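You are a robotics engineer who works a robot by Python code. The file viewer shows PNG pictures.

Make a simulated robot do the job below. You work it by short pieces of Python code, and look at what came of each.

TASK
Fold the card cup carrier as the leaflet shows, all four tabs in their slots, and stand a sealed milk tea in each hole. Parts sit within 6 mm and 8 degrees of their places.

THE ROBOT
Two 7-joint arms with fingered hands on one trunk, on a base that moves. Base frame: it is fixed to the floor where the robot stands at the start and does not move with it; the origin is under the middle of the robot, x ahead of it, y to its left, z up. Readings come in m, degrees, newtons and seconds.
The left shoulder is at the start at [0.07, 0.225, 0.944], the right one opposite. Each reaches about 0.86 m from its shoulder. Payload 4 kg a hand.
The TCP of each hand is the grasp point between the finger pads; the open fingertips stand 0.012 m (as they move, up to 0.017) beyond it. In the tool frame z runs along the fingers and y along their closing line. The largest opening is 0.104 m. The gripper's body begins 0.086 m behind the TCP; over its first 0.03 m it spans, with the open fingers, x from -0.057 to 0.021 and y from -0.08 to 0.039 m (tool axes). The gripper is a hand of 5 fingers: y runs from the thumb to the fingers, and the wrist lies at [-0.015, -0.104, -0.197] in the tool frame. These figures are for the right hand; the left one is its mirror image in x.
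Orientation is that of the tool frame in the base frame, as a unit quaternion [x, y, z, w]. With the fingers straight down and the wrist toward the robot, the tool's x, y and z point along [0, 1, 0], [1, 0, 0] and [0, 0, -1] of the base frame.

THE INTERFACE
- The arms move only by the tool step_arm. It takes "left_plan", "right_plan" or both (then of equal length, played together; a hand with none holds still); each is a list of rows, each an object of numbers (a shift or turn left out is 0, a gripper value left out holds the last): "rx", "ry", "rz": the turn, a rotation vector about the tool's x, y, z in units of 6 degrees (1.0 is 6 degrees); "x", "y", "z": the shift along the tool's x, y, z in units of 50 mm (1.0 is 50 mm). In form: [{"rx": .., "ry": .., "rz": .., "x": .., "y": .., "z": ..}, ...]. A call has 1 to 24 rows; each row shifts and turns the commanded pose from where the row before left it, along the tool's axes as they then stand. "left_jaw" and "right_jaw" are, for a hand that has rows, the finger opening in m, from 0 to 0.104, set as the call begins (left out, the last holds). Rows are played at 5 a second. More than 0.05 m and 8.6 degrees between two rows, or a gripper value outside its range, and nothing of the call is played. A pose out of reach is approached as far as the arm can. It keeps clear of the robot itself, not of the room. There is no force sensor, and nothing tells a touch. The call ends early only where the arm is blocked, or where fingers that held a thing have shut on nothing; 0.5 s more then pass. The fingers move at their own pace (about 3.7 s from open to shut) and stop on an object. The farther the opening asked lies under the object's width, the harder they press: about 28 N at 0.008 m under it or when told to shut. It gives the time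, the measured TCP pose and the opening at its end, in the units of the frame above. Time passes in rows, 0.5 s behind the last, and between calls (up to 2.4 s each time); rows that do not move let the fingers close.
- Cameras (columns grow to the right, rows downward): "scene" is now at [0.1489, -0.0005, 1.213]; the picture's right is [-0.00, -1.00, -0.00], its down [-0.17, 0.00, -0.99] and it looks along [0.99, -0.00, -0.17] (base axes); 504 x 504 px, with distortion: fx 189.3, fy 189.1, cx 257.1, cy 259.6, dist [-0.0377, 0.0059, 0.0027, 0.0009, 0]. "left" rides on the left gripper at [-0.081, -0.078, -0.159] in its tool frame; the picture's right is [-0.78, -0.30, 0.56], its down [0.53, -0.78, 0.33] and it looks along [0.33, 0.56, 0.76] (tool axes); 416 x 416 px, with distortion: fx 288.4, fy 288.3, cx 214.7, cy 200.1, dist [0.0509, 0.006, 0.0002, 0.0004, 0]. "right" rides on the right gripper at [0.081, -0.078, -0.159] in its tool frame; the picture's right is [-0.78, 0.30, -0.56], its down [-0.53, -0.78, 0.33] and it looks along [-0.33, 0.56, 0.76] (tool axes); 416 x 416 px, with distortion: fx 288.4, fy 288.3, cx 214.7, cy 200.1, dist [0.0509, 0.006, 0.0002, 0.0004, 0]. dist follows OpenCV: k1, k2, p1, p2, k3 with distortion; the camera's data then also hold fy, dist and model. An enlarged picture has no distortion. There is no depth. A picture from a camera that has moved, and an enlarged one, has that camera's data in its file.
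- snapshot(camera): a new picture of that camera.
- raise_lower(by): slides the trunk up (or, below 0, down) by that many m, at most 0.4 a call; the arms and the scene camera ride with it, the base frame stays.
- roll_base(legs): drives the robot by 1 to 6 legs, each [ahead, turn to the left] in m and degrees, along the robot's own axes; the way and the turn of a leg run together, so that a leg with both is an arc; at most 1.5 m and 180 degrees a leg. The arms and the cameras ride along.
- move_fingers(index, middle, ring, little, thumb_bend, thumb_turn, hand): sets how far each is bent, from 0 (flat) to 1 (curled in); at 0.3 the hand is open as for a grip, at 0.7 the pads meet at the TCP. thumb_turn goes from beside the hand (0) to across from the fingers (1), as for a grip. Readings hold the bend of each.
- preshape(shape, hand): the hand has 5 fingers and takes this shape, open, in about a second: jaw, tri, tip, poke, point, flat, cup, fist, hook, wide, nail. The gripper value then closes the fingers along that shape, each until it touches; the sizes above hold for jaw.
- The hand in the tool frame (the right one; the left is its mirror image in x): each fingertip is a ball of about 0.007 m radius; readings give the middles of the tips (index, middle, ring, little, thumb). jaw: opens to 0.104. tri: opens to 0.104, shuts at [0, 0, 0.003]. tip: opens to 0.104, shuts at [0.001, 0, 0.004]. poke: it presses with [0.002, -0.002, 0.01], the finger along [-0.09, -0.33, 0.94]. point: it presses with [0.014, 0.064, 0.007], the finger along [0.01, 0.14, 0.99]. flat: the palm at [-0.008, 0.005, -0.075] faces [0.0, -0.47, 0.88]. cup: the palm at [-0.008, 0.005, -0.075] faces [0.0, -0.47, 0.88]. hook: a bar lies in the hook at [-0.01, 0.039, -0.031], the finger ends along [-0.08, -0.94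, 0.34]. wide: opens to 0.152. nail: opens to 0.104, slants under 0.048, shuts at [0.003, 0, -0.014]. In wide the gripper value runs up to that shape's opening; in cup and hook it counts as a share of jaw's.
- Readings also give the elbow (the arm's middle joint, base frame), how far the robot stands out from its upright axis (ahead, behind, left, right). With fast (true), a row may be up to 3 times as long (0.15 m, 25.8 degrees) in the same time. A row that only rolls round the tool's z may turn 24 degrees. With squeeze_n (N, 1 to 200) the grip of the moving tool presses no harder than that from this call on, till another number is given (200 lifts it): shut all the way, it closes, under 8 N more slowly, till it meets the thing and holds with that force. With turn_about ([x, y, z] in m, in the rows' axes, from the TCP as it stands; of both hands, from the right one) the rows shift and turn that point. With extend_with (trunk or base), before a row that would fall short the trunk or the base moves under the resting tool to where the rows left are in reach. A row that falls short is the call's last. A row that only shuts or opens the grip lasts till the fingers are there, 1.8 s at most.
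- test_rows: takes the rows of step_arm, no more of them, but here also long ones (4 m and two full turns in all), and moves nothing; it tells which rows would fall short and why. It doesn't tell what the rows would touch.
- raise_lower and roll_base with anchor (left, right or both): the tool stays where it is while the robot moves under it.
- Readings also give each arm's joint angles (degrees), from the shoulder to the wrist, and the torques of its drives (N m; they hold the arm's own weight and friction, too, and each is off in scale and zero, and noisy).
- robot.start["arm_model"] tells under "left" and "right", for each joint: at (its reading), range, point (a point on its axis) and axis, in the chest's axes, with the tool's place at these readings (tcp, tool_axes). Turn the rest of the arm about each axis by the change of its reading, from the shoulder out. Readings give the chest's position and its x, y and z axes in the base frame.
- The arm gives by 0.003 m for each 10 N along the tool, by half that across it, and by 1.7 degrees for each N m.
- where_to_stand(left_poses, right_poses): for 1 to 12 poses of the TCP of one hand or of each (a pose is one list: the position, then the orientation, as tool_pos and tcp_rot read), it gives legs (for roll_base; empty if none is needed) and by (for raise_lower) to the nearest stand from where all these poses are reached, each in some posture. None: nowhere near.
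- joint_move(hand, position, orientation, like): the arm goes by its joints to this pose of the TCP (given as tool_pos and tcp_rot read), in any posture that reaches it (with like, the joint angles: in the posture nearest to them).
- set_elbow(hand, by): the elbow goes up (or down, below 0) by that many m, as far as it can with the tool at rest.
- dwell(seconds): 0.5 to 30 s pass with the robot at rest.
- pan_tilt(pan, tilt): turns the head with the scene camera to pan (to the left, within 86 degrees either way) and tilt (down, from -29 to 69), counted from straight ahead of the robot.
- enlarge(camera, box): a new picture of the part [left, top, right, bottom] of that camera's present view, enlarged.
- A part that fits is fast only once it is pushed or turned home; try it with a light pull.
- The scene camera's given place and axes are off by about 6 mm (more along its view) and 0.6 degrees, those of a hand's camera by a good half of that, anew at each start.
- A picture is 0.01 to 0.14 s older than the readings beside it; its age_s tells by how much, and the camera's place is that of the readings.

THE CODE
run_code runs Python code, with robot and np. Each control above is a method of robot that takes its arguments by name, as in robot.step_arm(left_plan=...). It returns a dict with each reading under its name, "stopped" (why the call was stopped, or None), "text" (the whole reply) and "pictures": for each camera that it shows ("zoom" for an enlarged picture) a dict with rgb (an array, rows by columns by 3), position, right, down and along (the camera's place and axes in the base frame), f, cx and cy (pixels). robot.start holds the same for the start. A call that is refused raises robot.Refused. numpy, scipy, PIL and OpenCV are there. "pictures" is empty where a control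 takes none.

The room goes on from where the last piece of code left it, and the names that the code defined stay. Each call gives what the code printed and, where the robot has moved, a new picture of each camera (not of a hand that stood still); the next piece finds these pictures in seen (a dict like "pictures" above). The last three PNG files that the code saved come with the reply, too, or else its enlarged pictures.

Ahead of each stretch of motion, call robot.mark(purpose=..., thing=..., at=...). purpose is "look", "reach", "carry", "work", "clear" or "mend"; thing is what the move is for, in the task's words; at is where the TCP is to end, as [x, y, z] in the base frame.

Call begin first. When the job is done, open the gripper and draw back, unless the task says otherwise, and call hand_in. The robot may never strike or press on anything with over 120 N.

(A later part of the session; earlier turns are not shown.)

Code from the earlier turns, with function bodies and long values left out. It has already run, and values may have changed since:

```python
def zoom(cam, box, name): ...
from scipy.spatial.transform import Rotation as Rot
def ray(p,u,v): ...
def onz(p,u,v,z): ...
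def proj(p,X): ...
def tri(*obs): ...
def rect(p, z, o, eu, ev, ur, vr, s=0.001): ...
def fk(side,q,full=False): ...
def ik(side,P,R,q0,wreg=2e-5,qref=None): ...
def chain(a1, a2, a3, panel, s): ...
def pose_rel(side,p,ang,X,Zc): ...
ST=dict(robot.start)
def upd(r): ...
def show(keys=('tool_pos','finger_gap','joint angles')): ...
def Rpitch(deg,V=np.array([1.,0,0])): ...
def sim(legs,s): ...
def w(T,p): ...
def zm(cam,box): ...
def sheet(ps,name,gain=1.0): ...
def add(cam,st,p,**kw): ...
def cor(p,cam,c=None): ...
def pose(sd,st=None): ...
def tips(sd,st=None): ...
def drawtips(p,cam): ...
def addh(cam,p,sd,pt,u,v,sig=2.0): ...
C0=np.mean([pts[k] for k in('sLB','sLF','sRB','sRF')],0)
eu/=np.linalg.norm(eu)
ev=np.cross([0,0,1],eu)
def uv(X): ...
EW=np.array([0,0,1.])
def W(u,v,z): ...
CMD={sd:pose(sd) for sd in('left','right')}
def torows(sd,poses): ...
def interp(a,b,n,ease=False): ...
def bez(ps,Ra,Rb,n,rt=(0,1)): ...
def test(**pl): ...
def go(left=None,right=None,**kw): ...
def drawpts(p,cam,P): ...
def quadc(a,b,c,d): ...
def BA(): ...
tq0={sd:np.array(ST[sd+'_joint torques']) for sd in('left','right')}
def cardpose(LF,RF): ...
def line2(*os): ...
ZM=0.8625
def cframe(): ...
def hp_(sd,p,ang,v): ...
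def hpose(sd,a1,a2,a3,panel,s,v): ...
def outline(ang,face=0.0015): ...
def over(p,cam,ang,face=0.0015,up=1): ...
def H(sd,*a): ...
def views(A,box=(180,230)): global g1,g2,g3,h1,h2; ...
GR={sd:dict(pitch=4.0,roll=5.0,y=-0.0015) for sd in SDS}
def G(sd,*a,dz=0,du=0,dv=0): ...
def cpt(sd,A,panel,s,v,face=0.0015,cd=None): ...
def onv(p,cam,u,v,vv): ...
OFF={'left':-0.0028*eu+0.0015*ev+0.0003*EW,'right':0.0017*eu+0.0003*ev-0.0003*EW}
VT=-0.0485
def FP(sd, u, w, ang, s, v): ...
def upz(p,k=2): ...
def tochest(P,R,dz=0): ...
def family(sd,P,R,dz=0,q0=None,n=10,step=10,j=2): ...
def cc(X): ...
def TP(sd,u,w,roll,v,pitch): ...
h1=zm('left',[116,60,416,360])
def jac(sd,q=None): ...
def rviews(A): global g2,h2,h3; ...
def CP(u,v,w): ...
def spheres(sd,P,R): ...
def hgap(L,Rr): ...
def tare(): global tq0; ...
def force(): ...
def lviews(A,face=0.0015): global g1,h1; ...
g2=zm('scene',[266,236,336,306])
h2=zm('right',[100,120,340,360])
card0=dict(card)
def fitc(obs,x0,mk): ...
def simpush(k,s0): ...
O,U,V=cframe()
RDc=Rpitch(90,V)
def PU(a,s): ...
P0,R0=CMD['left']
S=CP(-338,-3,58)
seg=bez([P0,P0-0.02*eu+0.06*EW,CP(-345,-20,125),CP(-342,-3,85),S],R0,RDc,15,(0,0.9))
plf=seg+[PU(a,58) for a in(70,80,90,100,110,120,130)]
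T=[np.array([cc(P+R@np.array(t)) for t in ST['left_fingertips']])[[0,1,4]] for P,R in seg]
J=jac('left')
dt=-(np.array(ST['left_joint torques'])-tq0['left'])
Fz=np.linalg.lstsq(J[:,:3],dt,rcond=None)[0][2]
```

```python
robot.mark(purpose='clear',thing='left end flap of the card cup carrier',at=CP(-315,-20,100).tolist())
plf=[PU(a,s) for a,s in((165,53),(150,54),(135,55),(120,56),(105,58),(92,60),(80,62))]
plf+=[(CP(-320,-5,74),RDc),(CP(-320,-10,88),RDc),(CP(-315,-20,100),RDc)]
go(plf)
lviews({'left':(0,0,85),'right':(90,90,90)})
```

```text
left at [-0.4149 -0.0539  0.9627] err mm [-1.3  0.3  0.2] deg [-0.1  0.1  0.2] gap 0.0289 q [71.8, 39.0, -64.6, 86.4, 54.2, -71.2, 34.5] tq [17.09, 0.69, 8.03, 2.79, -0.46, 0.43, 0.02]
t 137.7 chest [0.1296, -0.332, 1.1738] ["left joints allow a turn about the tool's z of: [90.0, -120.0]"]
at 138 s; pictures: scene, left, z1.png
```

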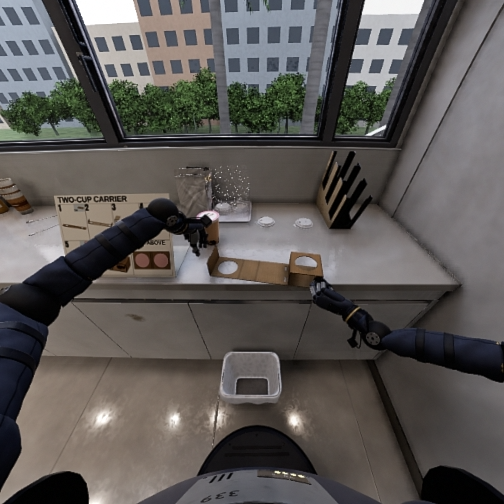

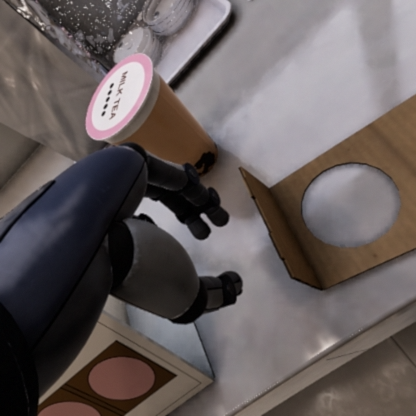

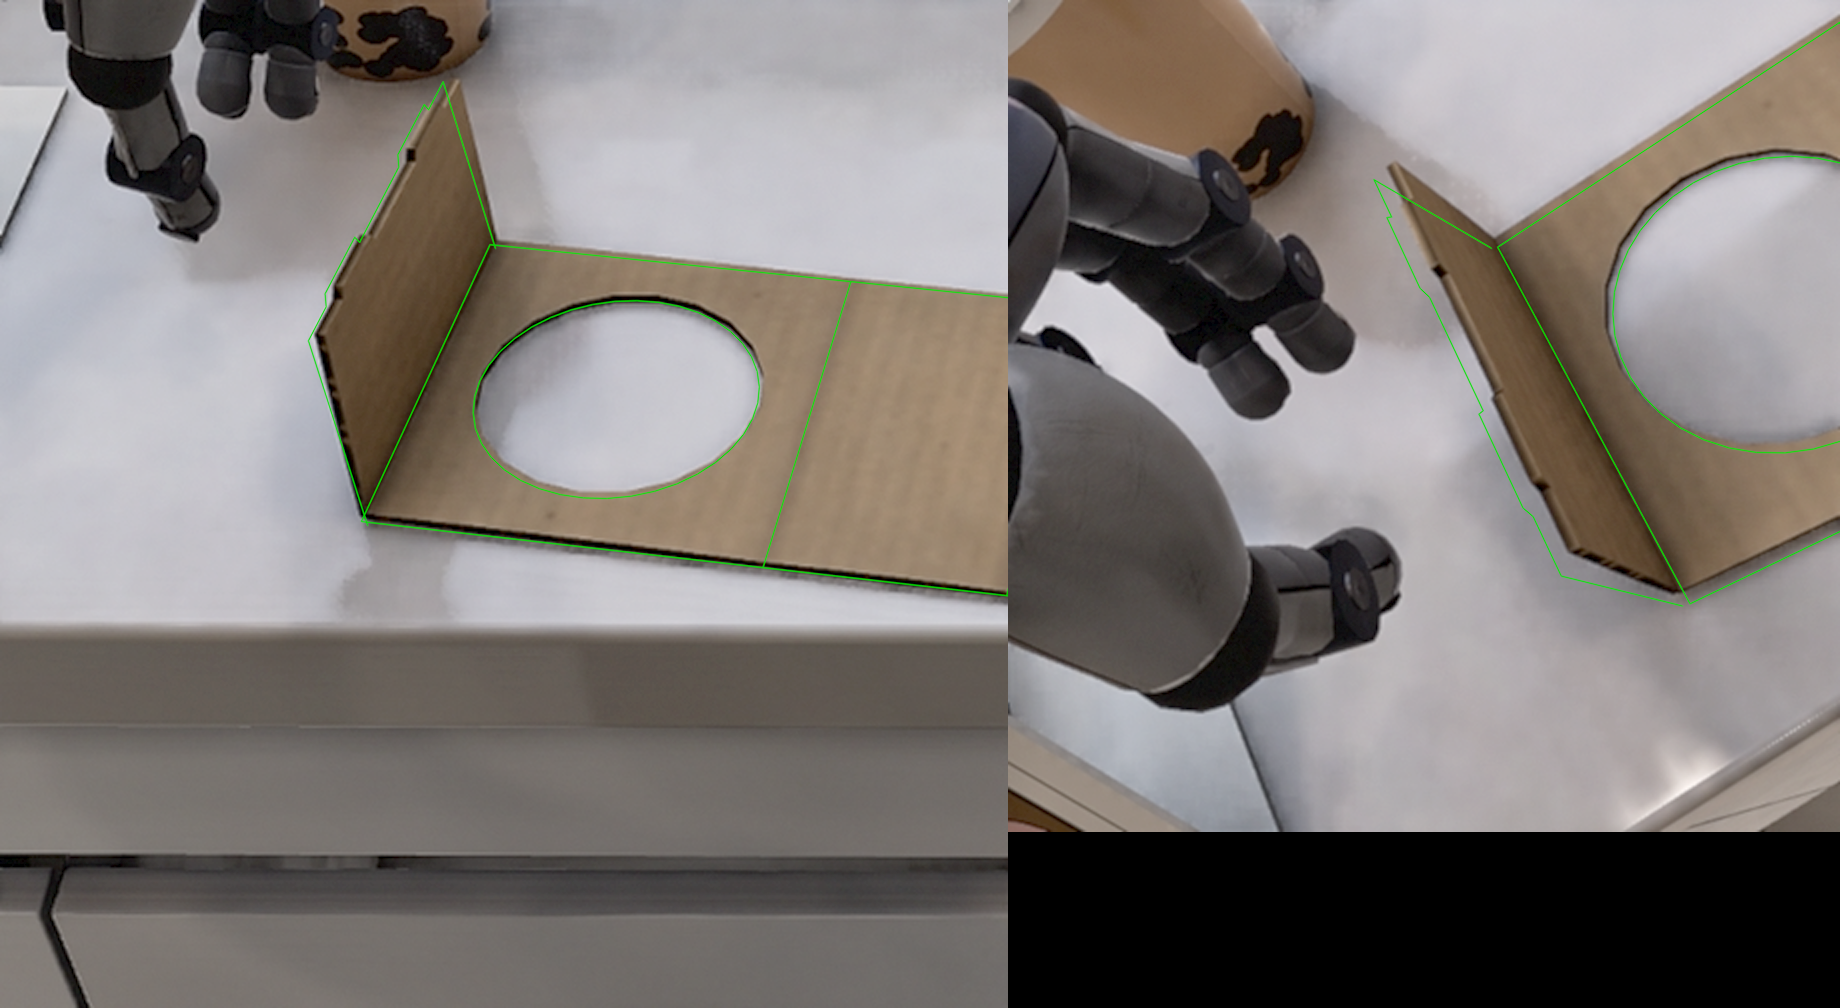

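```python
Pr,Rr=CMD['right'];Rz=Rot.from_euler('z',9.0,degrees=True).as_matrix()
card=dict(c=card0['c']+[0.001,-0.006],a=0.0054)
S2_=0.048;GR['left']=dict(pitch=1.0,roll=0.0,y=-0.002)
B=G('left',0,0,0,2,S2_,-0.088);P0,R0=CMD['left']
plf=bez([P0,P0+0.05*eu-0.03*ev+0.005*EW,B[0]-0.04*ev+0.07*EW,B[0]],R0,B[1],15,(0.05,1))
pr=[CMD['right']]*2+interp(CMD['right'],(Pr-0.006*ev,Rz@Rr),10,True);pr+=[pr[-1]]*3
print([cc(P+R@np.array([0,-0.022,0.003])) for P,R in plf[4:]])
r=test(left=plf,right=pr)
if 'every row' in r['text']:
    robot.mark(purpose='reach',thing='left holed panel of the card cup carrier',at=G('left',0,0,0,2,S2_,VT)[0].tolist())
    go(plf,pr)
    A={'left':(0,0,88),'right':(90,90,90)};views(A)
```

```text
[array([-268.5,  -16.9,   81.7]), array([-260.7,  -31.1,   75.5]), array([-253.4,  -45.7,   68.4]), array([-246.6,  -60. ,   60.1]), array([-240.4,  -73.5,   50.5]), array([-234.9,  -85.3,   39.5]), array([-230.3,  -94.2,   26.7]), array([-226.7,  -98.6,   12.6]), array([-224.6,  -97.4,   -1.2]), array([-223.6,  -92.3,  -12.5]), array([-223.3,  -86.1,  -20.3])]
every row is in reach
left fingertips at the last pose, as now bent (base frame): [[0.647, -0.182, 0.886], [0.645, -0.164, 0.886], [0.585, -0.153, 0.858], [0.577, -0.143, 0.857], [0.644, -0.173, 0.841]]
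right fingertips at the last pose, as now bent (base frame): [[0.714, -0.502, 0.887], [0.713, -0.503, 0.904], [0.647, -0.524, 0.921], [0.643, -0.526, 0.933], [0.714, -0.515, 0.896]]
left at [-0.3304 -0.1942  0.8653] err mm [-0.4  1.3  1.1] deg [-0.1 -0.2 -0.1] gap 0.0289 q [25.4, 30.3, -80.6, 86.9, -99.7, -86.2, 124.9] tq [8.08, 2.14, 4.7, 6.05, -0.81, -0.53, 0.0]
right at [ 0.0053 -0.1505  0.8953] err mm [ 1.7 -1.5 -1.2] deg [0.1 0.5 0. ] gap 0.0 q [56.8, 67.0, -99.2, 105.1, -107.6, -34.0, 83.8] tq [10.49, 4.77, 6.15, 2.6, 0.07, -1.27, 0.03]
t 141.3 chest [0.1301, -0.3334, 1.1727] ["left joints allow a turn about the tool's z of: [250.0, -80.0]", "right joints allow a turn about the tool's z of: [290.0, -20.0]"]
at 141 s; pictures: scene, right, left, z1.png, z2.png
```

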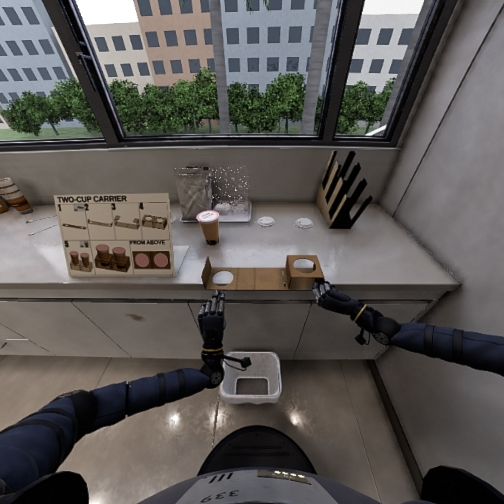

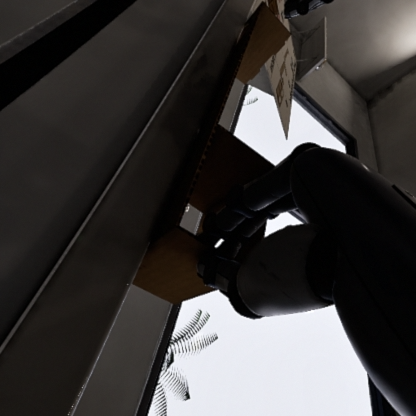

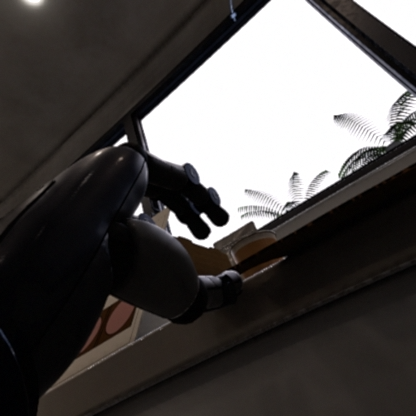

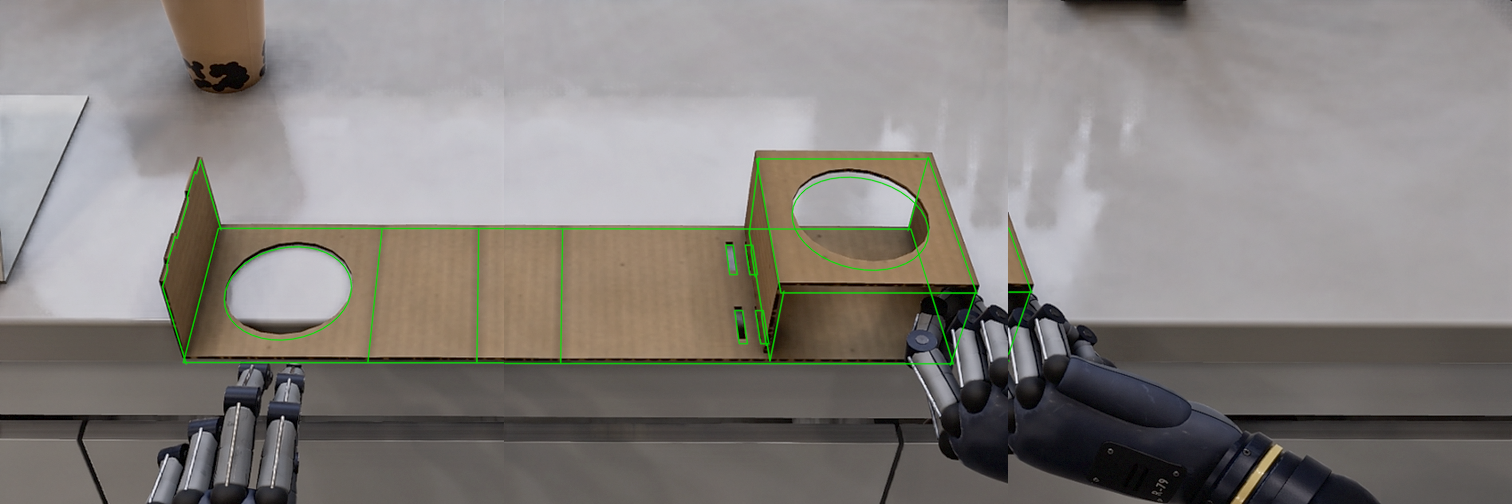

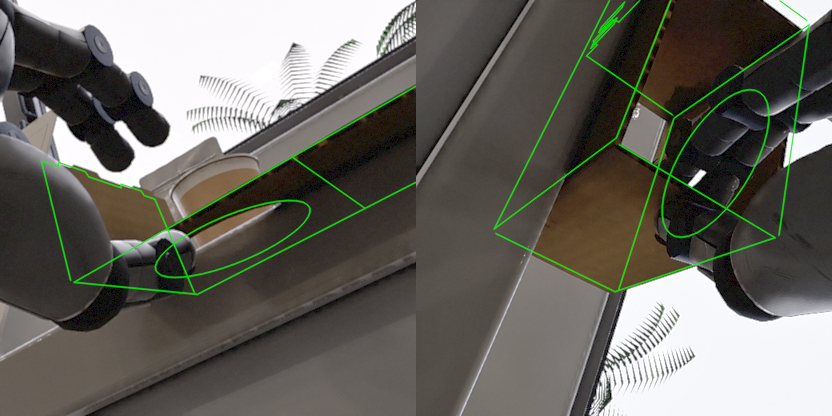

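```python
card['c']=card['c']+[0,0.003];OFF['left']=-0.0032*eu+0.0012*ev+0.0005*EW
GR['left']=dict(pitch=1.0,roll=0.0,y=-0.0015)
go(interp(CMD['left'],G('left',0,0,0,2,S2_,VT),4,True))
go([CMD['left']],left_jaw=0,squeeze_n=22);print(ST['left_fingertips'])
views(A)
import shutil;shutil.copy('z1.png','z0.png')
plf=[G('left',0,a,88,2,S2_,VT) for a in np.linspace(4,90,13)]
r=test(left=plf+[G('left',a,90,88,2,S2_,VT,dv=0.035*a/90) for a in(30,60,90)])
if 'every row' in r['text']:
    robot.mark(purpose='work',thing='fold the left half of the card cup carrier (step 3)',at=plf[-1][0].tolist())
    go(plf);views({'left':(0,90,88),'right':(90,90,90)})
```

```text
left at [-0.3311 -0.152   0.8628] err mm [-1.8  1.5 -0.7] deg [-0.1 -0.2 -0.1] gap 0.0289 q [28.8, 27.3, -78.9, 80.1, -98.0, -83.2, 128.7] tq [9.29, 1.35, 5.35, 5.67, -0.8, -0.58, 0.05]
t 142.5 chest [0.1303, -0.3335, 1.1727] ["left joints allow a turn about the tool's z of: [270.0, -80.0]"]
left at [-0.3312 -0.1524  0.8628] err mm [-2.   1.1 -0.7] deg [-0.1  0.1 -0.1] gap 0.0007 q [28.8, 27.4, -78.9, 80.2, -98.0, -83.2, 128.7] tq [9.47, 0.69, 4.68, 5.44, -0.91, -0.59, 0.12]
t 144.4 chest [0.1303, -0.3335, 1.1727] ["left joints allow a turn about the tool's z of: [270.0, -80.0]"]
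[[-0.0069, 0.0062, 0.0024], [0.0062, 0.006, 0.0025], [0.0252, -0.0071, -0.0612], [0.0356, -0.0072, -0.067], [-0.0007, -0.0056, 0.0025]]
every row is in reach
left fingertips at the last pose, as now bent (base frame): [[0.734, -0.321, 0.918], [0.735, -0.334, 0.918], [0.672, -0.358, 0.93], [0.667, -0.369, 0.929], [0.733, -0.328, 0.93]]
left at [-0.2821 -0.1545  0.9112] err mm [-2.4 -1.2  1.2] deg [-0.3  0.4  0.3] gap 0.0 q [47.3, 44.9, -86.7, 112.0, -57.1, -36.1, 21.9] tq [9.23, 1.56, 6.3, 6.01, -0.68, -0.09, 0.18]
t 147.5 chest [0.1299, -0.3333, 1.1739] ["left joints allow a turn about the tool's z of: [180.0, -180.0]"]
at 148 s; pictures: scene, left, z0.png, z1.png, z2.png
```

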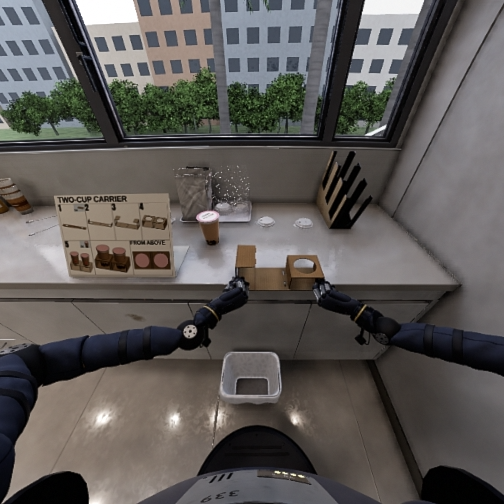

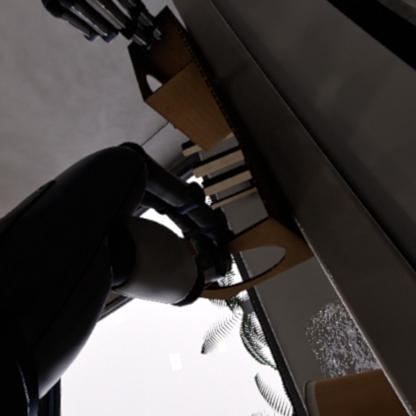

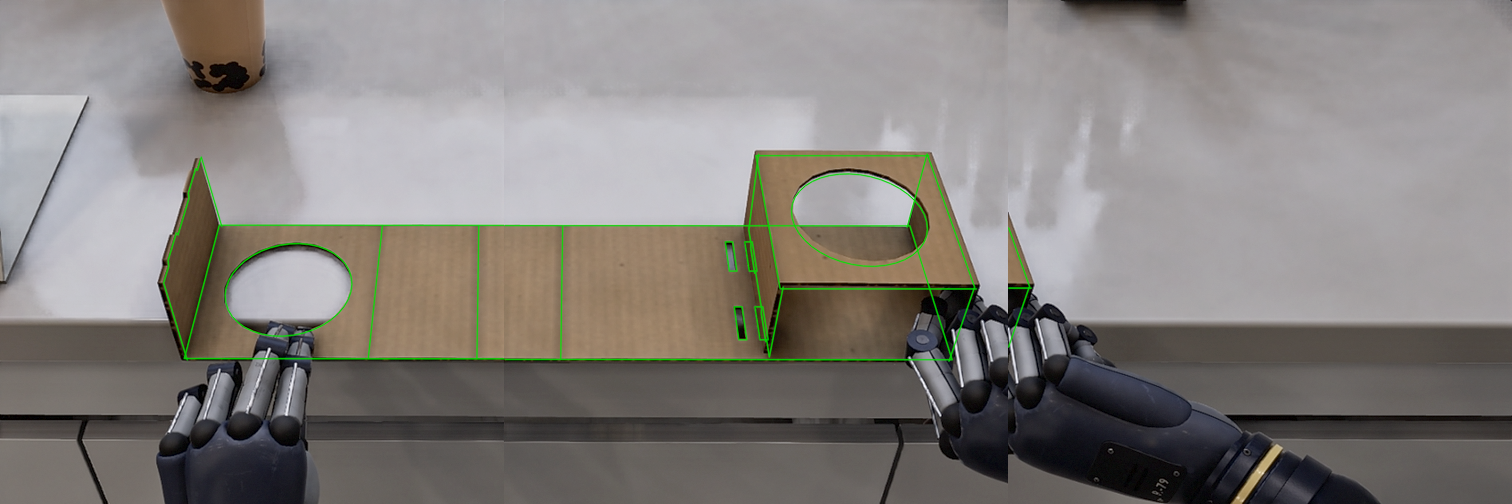

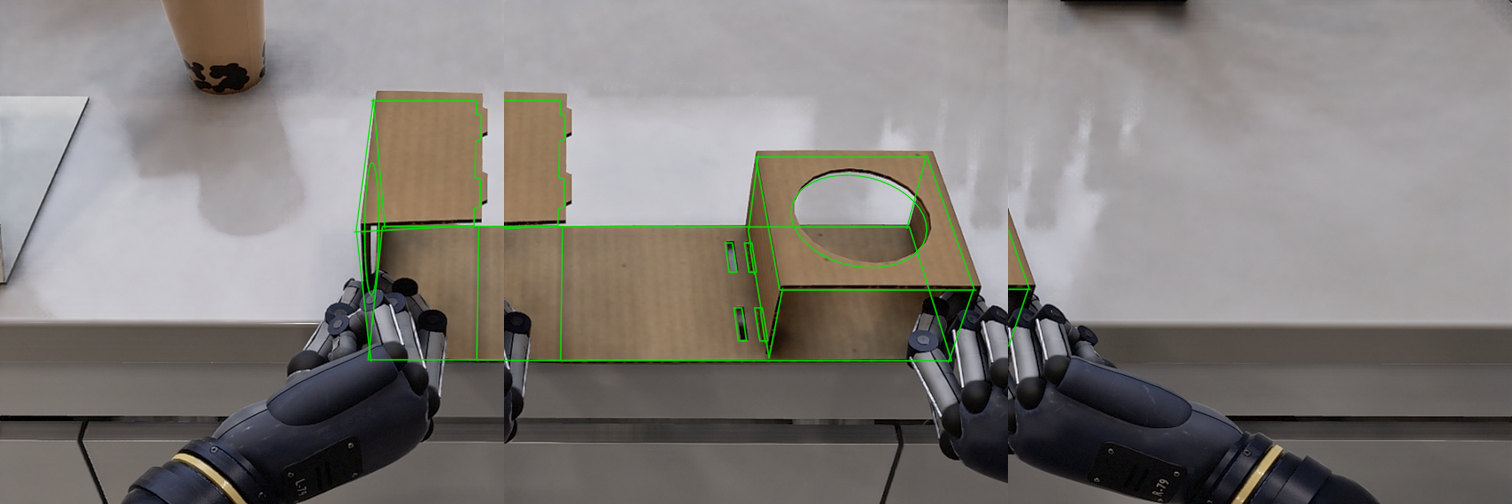

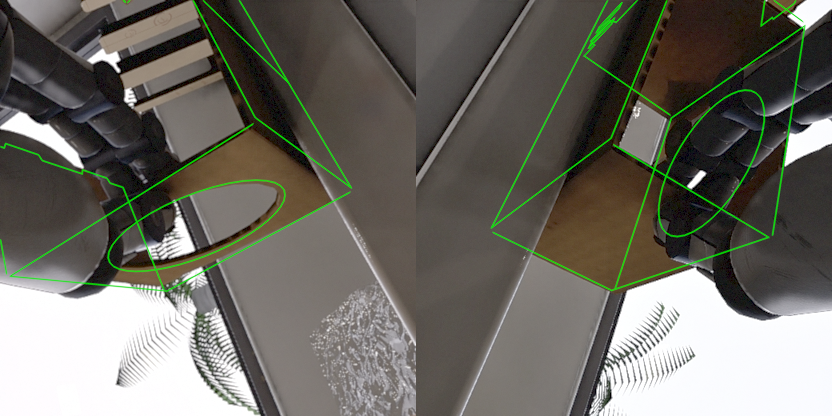

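```python
card['c']=card['c']+[0,0.035];n=13
ts=np.arange(1,n+1)/n;sh=np.clip(ts/0.8,0,1);sh=3*sh**2-2*sh**3
plf=[G('left',82*t,90-t,88,2,S2_,VT,dv=0.035*(s-1)) for t,s in zip(ts,sh)]
Pr,Rr=CMD['right'];pr=[(Pr+0.035*s*ev,Rr) for s in sh]
r=test(left=plf,right=pr)
def cviews(A):
    global g2,h2,h1
    g2=zm('scene',[250,238,314,302]);h2=zm('right',[190,70,310,190]);h1=zm('left',[80,100,330,350])
    sheet([upz(g2),over(upz(g2),'scene',A,0.0015)],'z1.png',1.5);sheet([upz(h2),over(upz(h1),'left',A,-0.0015)],'z2.png',2.0)
if 'every row' in r['text']:
    robot.mark(purpose='work',thing='fold the left half of the card cup carrier, tabs into slots (step 4)',at=G('left',90,90,90,2,S2_,VT)[0].tolist())
    go(plf,pr);cviews({'left':(82,89,88),'right':(90,90,90)})
```

```text
every row is in reach
left fingertips at the last pose, as now bent (base frame): [[0.733, -0.311, 0.924], [0.734, -0.325, 0.927], [0.666, -0.348, 0.937], [0.662, -0.36, 0.941], [0.732, -0.317, 0.937]]
right fingertips at the last pose, as now bent (base frame): [[0.748, -0.5, 0.887], [0.748, -0.5, 0.904], [0.682, -0.521, 0.921], [0.678, -0.524, 0.933], [0.749, -0.512, 0.896]]
left at [-0.1808 -0.1174  0.9313] err mm [-1.9  0.3  0.4] deg [-0.1  0.   0.2] gap 0.0007 q [91.3, 6.0, -116.6, 99.8, 28.5, -73.1, -58.5] tq [14.4, 0.12, 7.06, 0.84, -0.78, -0.26, 0.09]
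right at [ 0.0039 -0.1162  0.8949] err mm [ 0.3 -2.2 -1.6] deg [0.1 0.5 0. ] gap 0.0 q [60.9, 62.9, -101.1, 98.7, -109.3, -33.6, 89.2] tq [11.29, 4.8, 7.01, 2.52, 0.15, -1.29, 0.01]
t 151.3 chest [0.1299, -0.3325, 1.1734] ["left joints allow a turn about the tool's z of: [70.0, -210.0]", "right joints allow a turn about the tool's z of: [290.0, -20.0]"]
at 151 s; pictures: scene, right, left, z2.png
```

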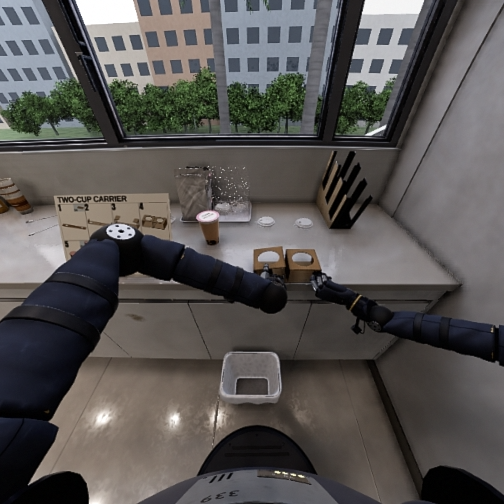

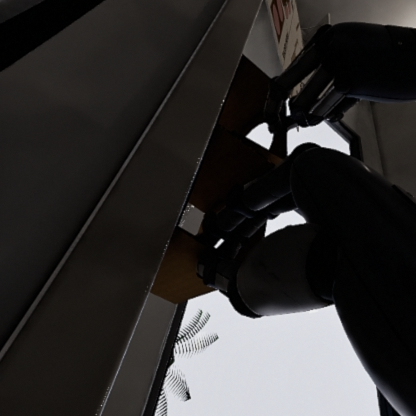

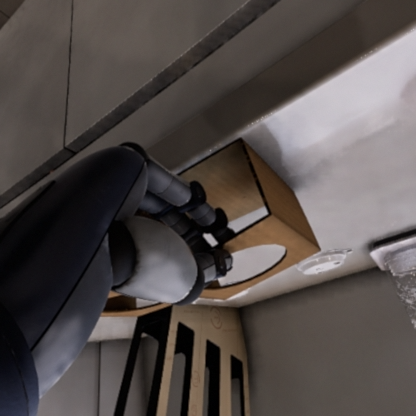

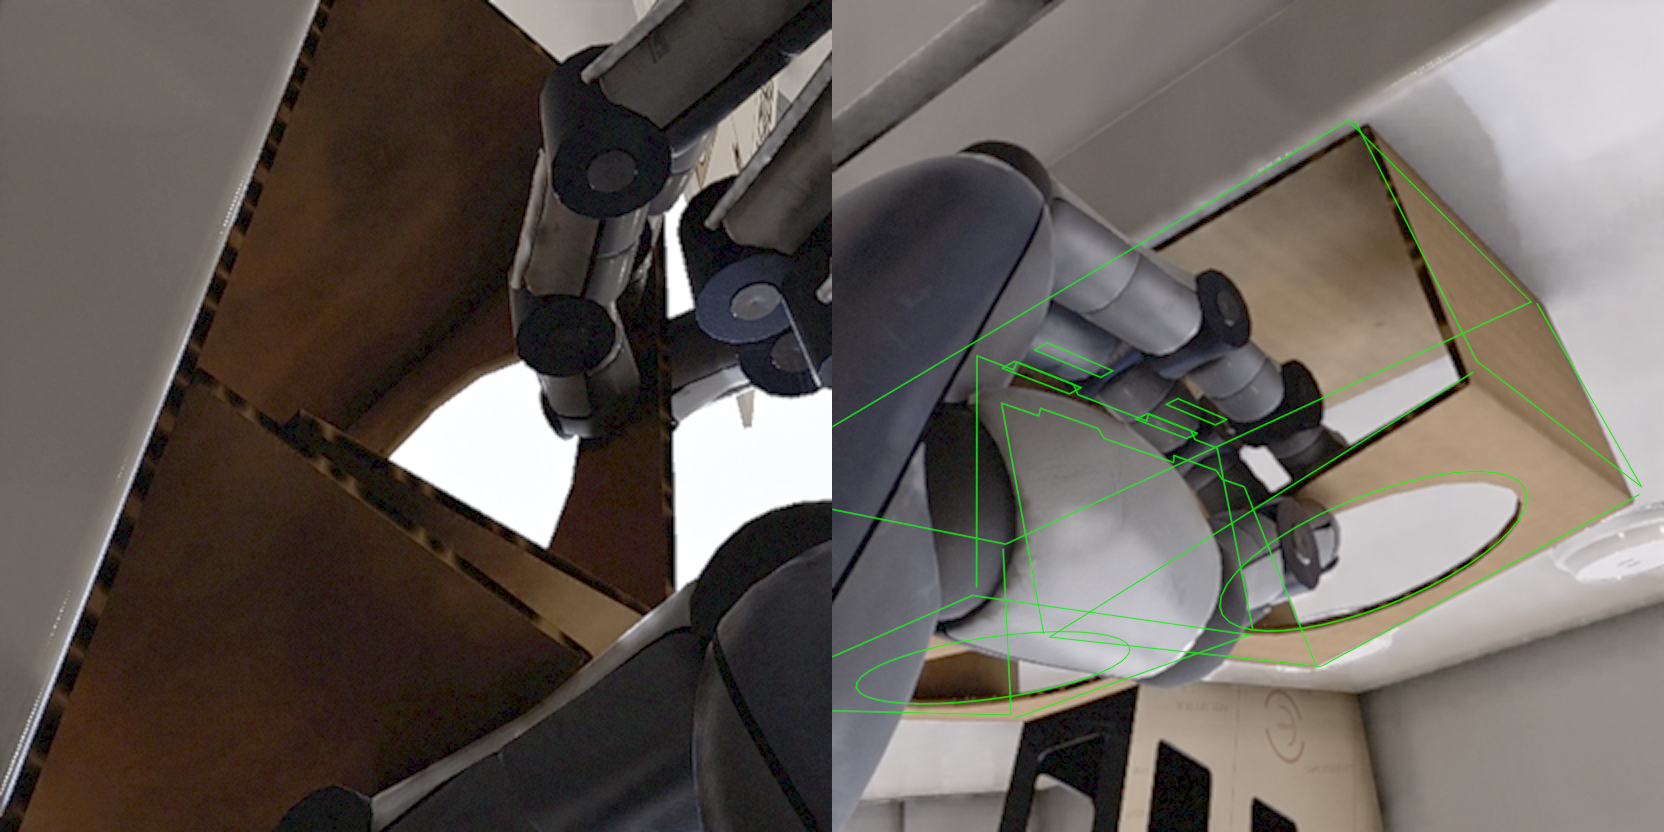

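```python
def gview(name='y1.png'):
    global g4,h4
    g4=upz(zm('scene',[264,246,306,288]));h4=upz(zm('right',[205,105,295,195]))
    a=np.clip(255*(g4['rgb']/255)**(1/1.6),0,255).astype(np.uint8);b=np.clip(255*(h4['rgb']/110)**(1/1.5),0,255).astype(np.uint8)
    sheet([dict(rgb=a),dict(rgb=b)],name)
gview();sheet([upz(g2),over(upz(g2),'scene',{'left':(82,89,88),'right':(90,90,90)},0.0015)],'y2.png',1.5)
```

```text
at 151 s; pictures: y1.png
```

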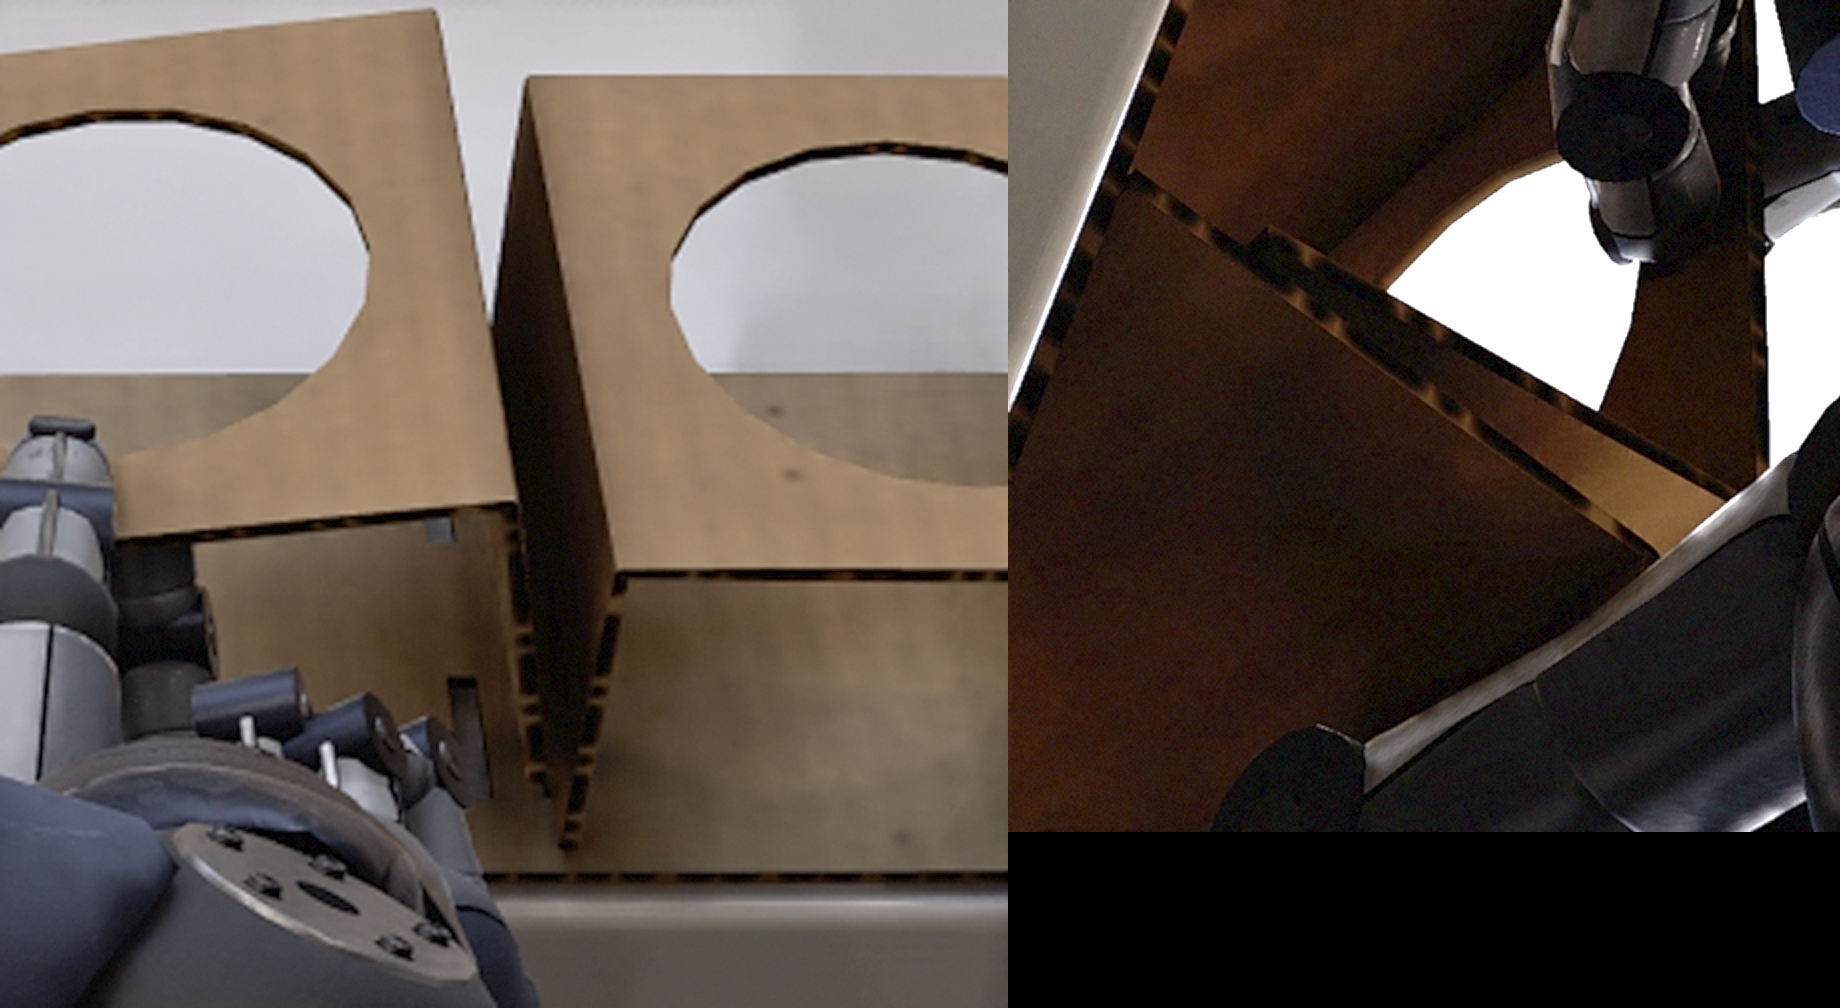

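```python
def rel(p,cam,ref,pts_):
    # ref: right wall bottom front corner (mid thickness) known at (6.3,-53.2,1.5)
    if cam=='scene':
        X=cc(onz(cor(p,cam),*ref,ZM+0.0015));dv=X[1]+53.2
    else: dv=rel.dv
    rel.dv=dv;r0=onv(p,cam,*ref,(dv-53.2)/1000);out={}
    for k,(u,v,vv) in pts_.items(): out[k]=(onv(p,cam,u,v,(dv+vv)/1000)-r0+[6.3,1.5]).round(1)
    print(cam,'dv',round(dv,1),'ref',r0.round(1),out);return out
o=rel(g4,'scene',(567,851),dict(Lbot=(543,792,-53.2),Ltop=(505,507,-56),Rtop=(622,575,-56),Ltopmid=(200,539,-56),slot=(471,737,-28)))
d=o['Lbot']-o['Ltop'];e=o['Ltop']-o['Ltopmid'];print('lean',np.degrees(np.arctan2(d[0],-d[1])),np.linalg.norm(d),'top',np.degrees(np.arctan2(e[1],e[0])))
o=rel(h4,'right',(122,177),dict(Lbot=(258,234,-53.2),Lup=(718,504,-55.8),Rtop=(641,557,-56),t1=(752,470,-56),t0=(745,130,-56),b0=(4,440,-56),b1=(170,0,-56)))
d=o['Lbot']-o['Lup'];e=o['t1']-o['t0'];print('lean',np.degrees(np.arctan2(d[0],-d[1])),'top',np.degrees(np.arctan2(e[1],e[0])))
```

```text
scene dv 1.7 ref [6.1 1.5] {'Lbot': array([ 1.3, 14.7]), 'Ltop': array([-10.8,  76.7]), 'Rtop': array([ 7.1, 63.2]), 'Ltopmid': array([-53.3,  70.3]), 'slot': array([-5.5, -0.2])}
lean 11.043111461947413 63.16969209993032 top 8.563724522277468
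right dv 1.7 ref [2.1 5.6] {'Lbot': array([ 0.2, 16.1]), 'Lup': array([-8.8, 73.5]), 'Rtop': array([ 7. , 64.5]), 't1': array([-17.4,  77.3]), 't0': array([-72.2,  70.2]), 'b0': array([47.8, -0.8]), 'b1': array([-16.7,  -1.3])}
lean 8.911106474422779 top 7.382234730952284
at 151 s; pictures: none, as the robot has not moved
```

```python
O,U,V=cframe();PIV=CP(-118,0,62)-OFF['left'];BASE=CMD['left']
def LT(da,du=0,dw=0):
    Q=Rot.from_rotvec(V*np.radians(da)).as_matrix();return PIV+Q@(BASE[0]-PIV)+(du*U+dw*EW)/1000,Q@BASE[1]
go([LT(a) for a in(2,4,5)]);tare();gview()
```

```text
left at [-0.1799 -0.1179  0.9282] err mm [-1.5 -0.2  1. ] deg [0.2 0.3 0.1] gap 0.0008 q [91.6, 3.9, -117.9, 98.3, 30.3, -75.0, -61.6] tq [14.62, 0.01, 6.57, 0.56, -0.71, -0.36, 0.05]
t 152.3 chest [0.1299, -0.3326, 1.1734] ["left joints allow a turn about the tool's z of: [60.0, -220.0]"]
at 152 s; pictures: scene, left, y1.png
```

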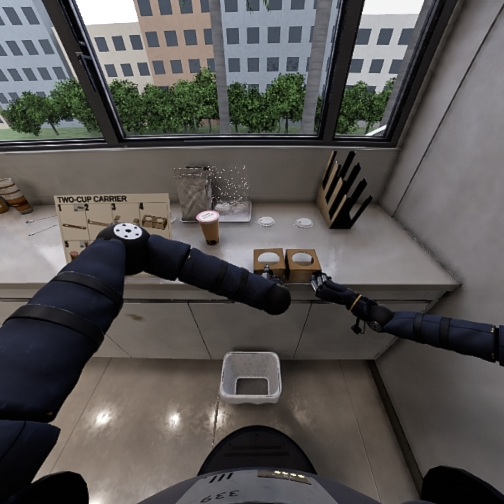

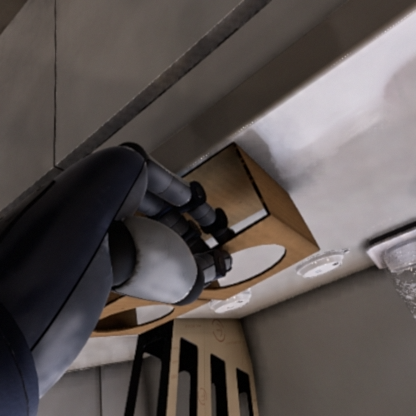

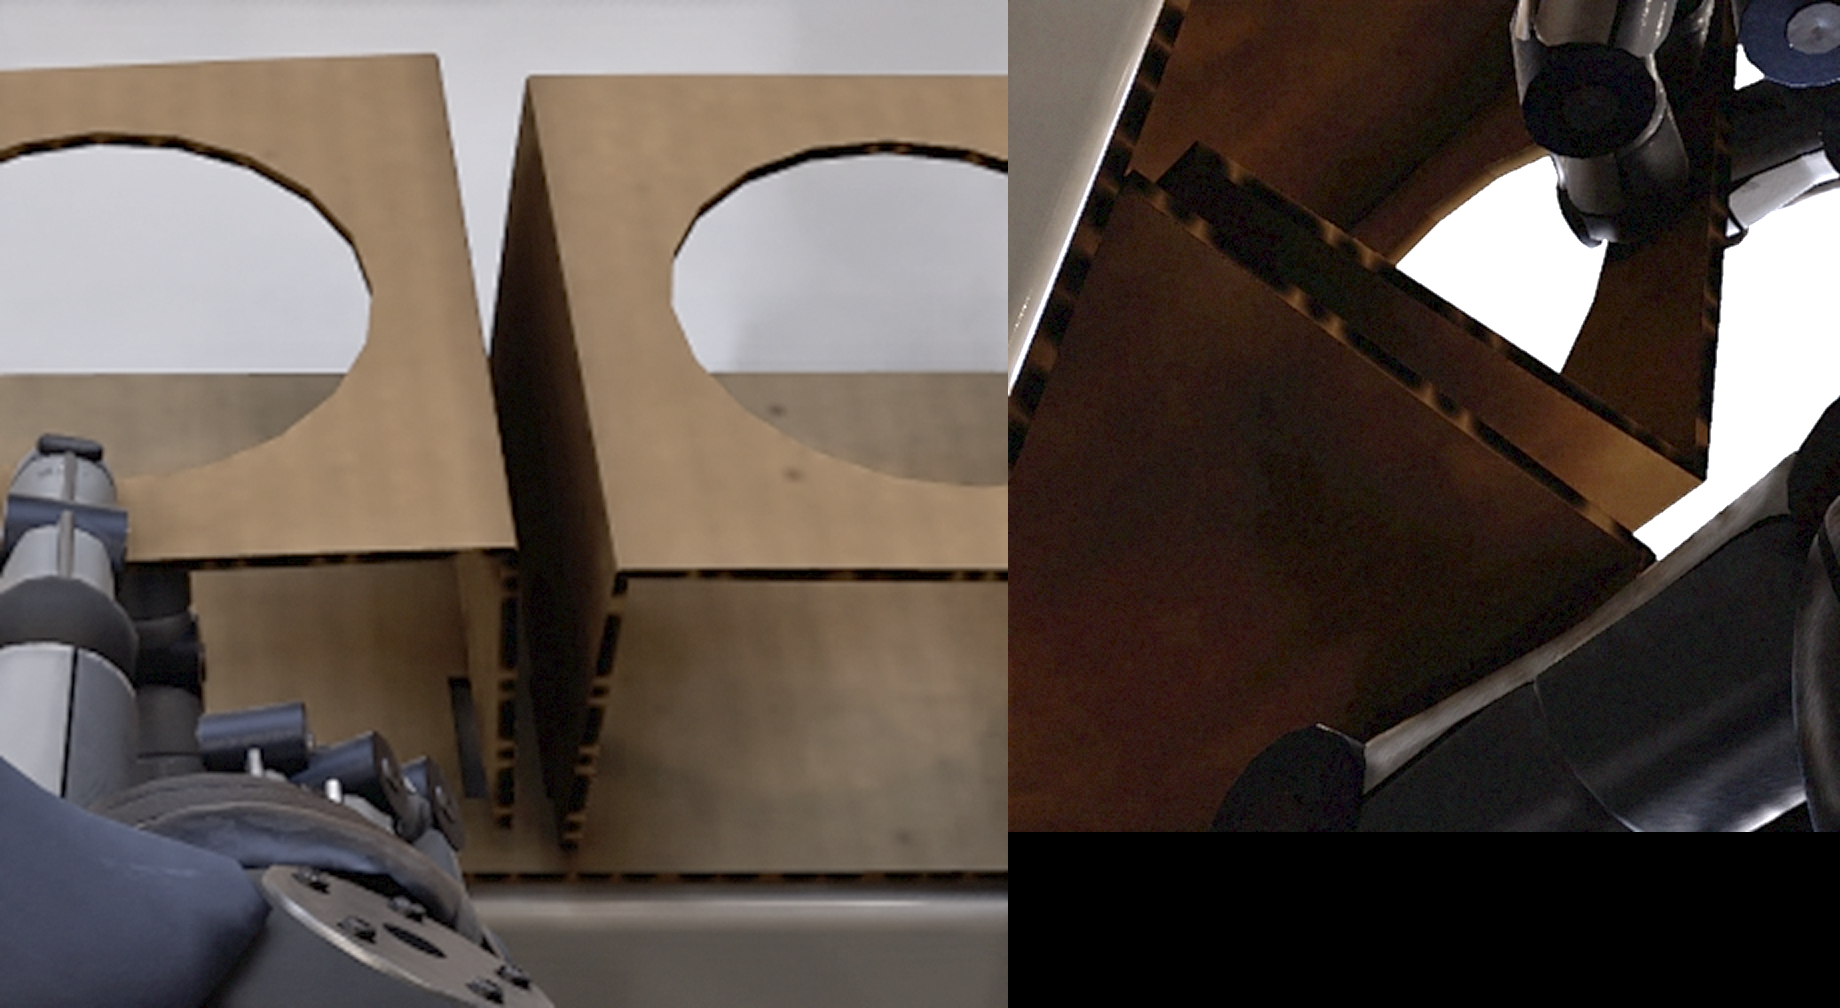

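```python
o=rel(g4,'scene',(569,851),dict(Lbot=(504,828,-53.2),Ltop=(508,553,-56),Rtop=(622,575,-56),Ltopmid=(200,565,-56),slot=(472,738,-28)))
d=o['Lbot']-o['Ltop'];e=o['Ltop']-o['Ltopmid'];print('lean',np.degrees(np.arctan2(d[0],-d[1])),np.linalg.norm(d),'top',np.degrees(np.arctan2(e[1],e[0])))
o=rel(h4,'right',(122,177),dict(Lbot=(185,149,-53.2),Ltop=(693,472,-56),Rtop=(641,557,-56)))
```

```text
scene dv 1.8 ref [6.5 1.5] {'Lbot': array([-4.1,  6.7]), 'Ltop': array([-9.8, 67.6]), 'Rtop': array([ 6.8, 63.2]), 'Ltopmid': array([-53.3,  65.2]), 'slot': array([-5.6, -0.4])}
lean 5.347081600299366 61.16616711875936 top 3.1579447964392564
right dv 1.8 ref [2.2 5.7] {'Lbot': array([-3.3,  6.3]), 'Ltop': array([-10.2,  69.6]), 'Rtop': array([ 6.9, 64.6])}
at 152 s; pictures: none, as the robot has not moved
```

```python
go([LT(5.5,-0.7),LT(6.2,-0.8),LT(7,-0.5,-0.3),LT(7.8,0,-0.8)]);force();gview()
```

```text
left at [-0.1797 -0.1171  0.925 ] err mm [-1.3  0.6  0.8] deg [ 0.2 -0.1 -0.2] gap 0.0011 q [90.9, 3.3, -117.1, 97.3, 30.9, -76.7, -64.4] tq [13.62, 0.04, 6.41, 0.6, -0.64, -0.27, 0.11]
t 153.5 chest [0.1311, -0.3324, 1.1712] ["left joints allow a turn about the tool's z of: [60.0, -220.0]"]
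left F [-0.1 -0.2  1. ] tcp [-72.8 -49.1  62.5] [[-0.0081, 0.004, 0.0035], [0.0137, 0.0049, 0.003]] [0.0024, -0.0082, 0.0019]
right F [-0.2 -0.3 -0.4] tcp [111.1 -49.1  32.5] [[0.0089, 0.0038, 0.0038], [-0.0077, 0.0048, 0.003]] [0.0005, -0.0085, 0.0022]
at 154 s; pictures: scene, left, y1.png
```

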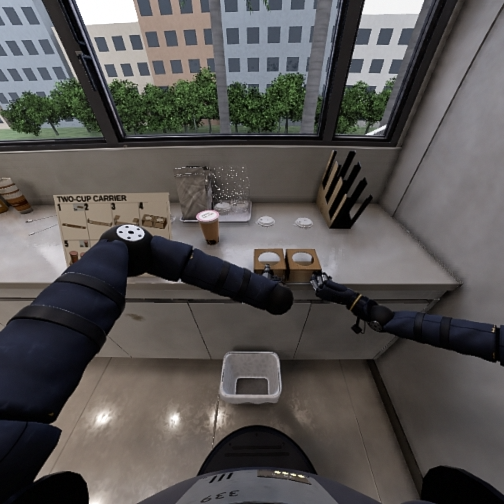

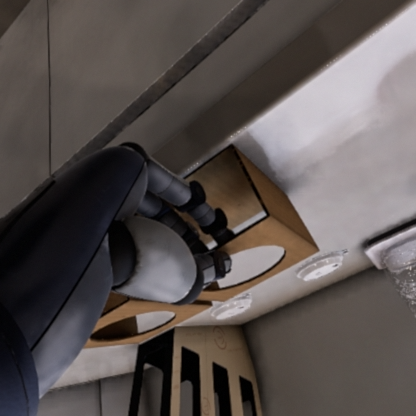

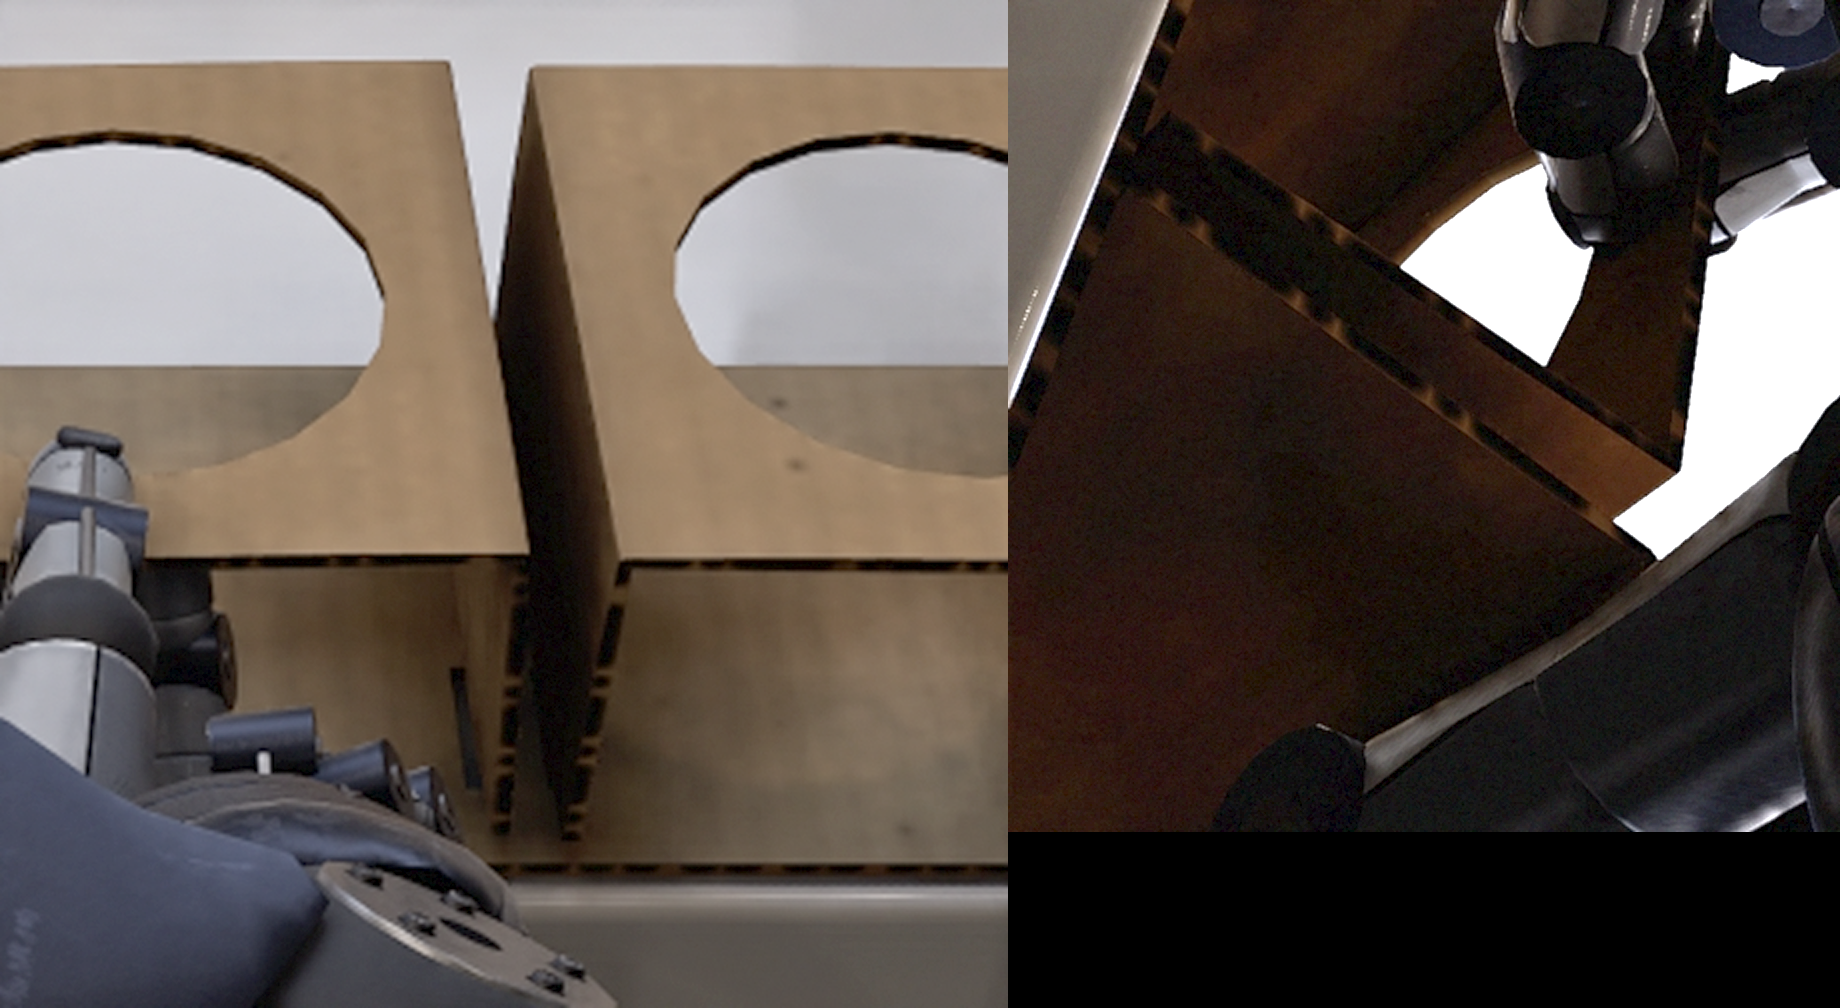

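```python
o=rel(g4,'scene',(571,842),dict(Lbot=(501,835,-53.2),Ltop=(521,559,-56),Rtop=(625,565,-56),Ltopmid=(230,564,-56),slotL=(451,669,-15),slotL2=(467,789,-41)))
o=rel(h4,'right',(122,177),dict(Lbot=(157,116,-53.2),Ltop=(668,463,-56),Rtop=(641,557,-56)))
print(cc(onz(cor(g4,'scene'),451,669,ZM+.0015)),cc(onz(cor(g4,'scene'),467,789,ZM+.0015)))
def stack(cam,box,n=6,k=2):
    ps=[zm(cam,box) for i in range(n)];p=dict(ps[0]);p['rgb']=np.mean([q['rgb'] for q in ps],0).astype(np.float32);return upz(p,k)
a=stack('scene',[276,266,296,286]);b=stack('right',[208,108,238,138])
sheet([dict(rgb=np.clip(255*(np.clip(a['rgb'],0,255)/160)**(1/1.5),0,255)),dict(rgb=np.clip(255*(np.clip(b['rgb'],0,255)/b['rgb'].mean()/4)**(1/1.3),0,255))],'y2.png')
```

```text
scene dv 1.8 ref [6.6 1.5] {'Lbot': array([-4.5,  3.1]), 'Ltop': array([-8. , 64.4]), 'Rtop': array([ 6.9, 63.2]), 'Ltopmid': array([-49.2,  63.4]), 'slotL': array([-7.8, -0.5]), 'slotL2': array([-8.1, -0. ])}
right dv 1.8 ref [2.5 5.7] {'Lbot': array([-4.6,  2.6]), 'Ltop': array([-8.6, 66.1]), 'Rtop': array([ 6.9, 64.5])}
[ -7.9 -15.1   1.5] [ -8.  -40.6   1.5]
at 154 s; pictures: y2.png
```

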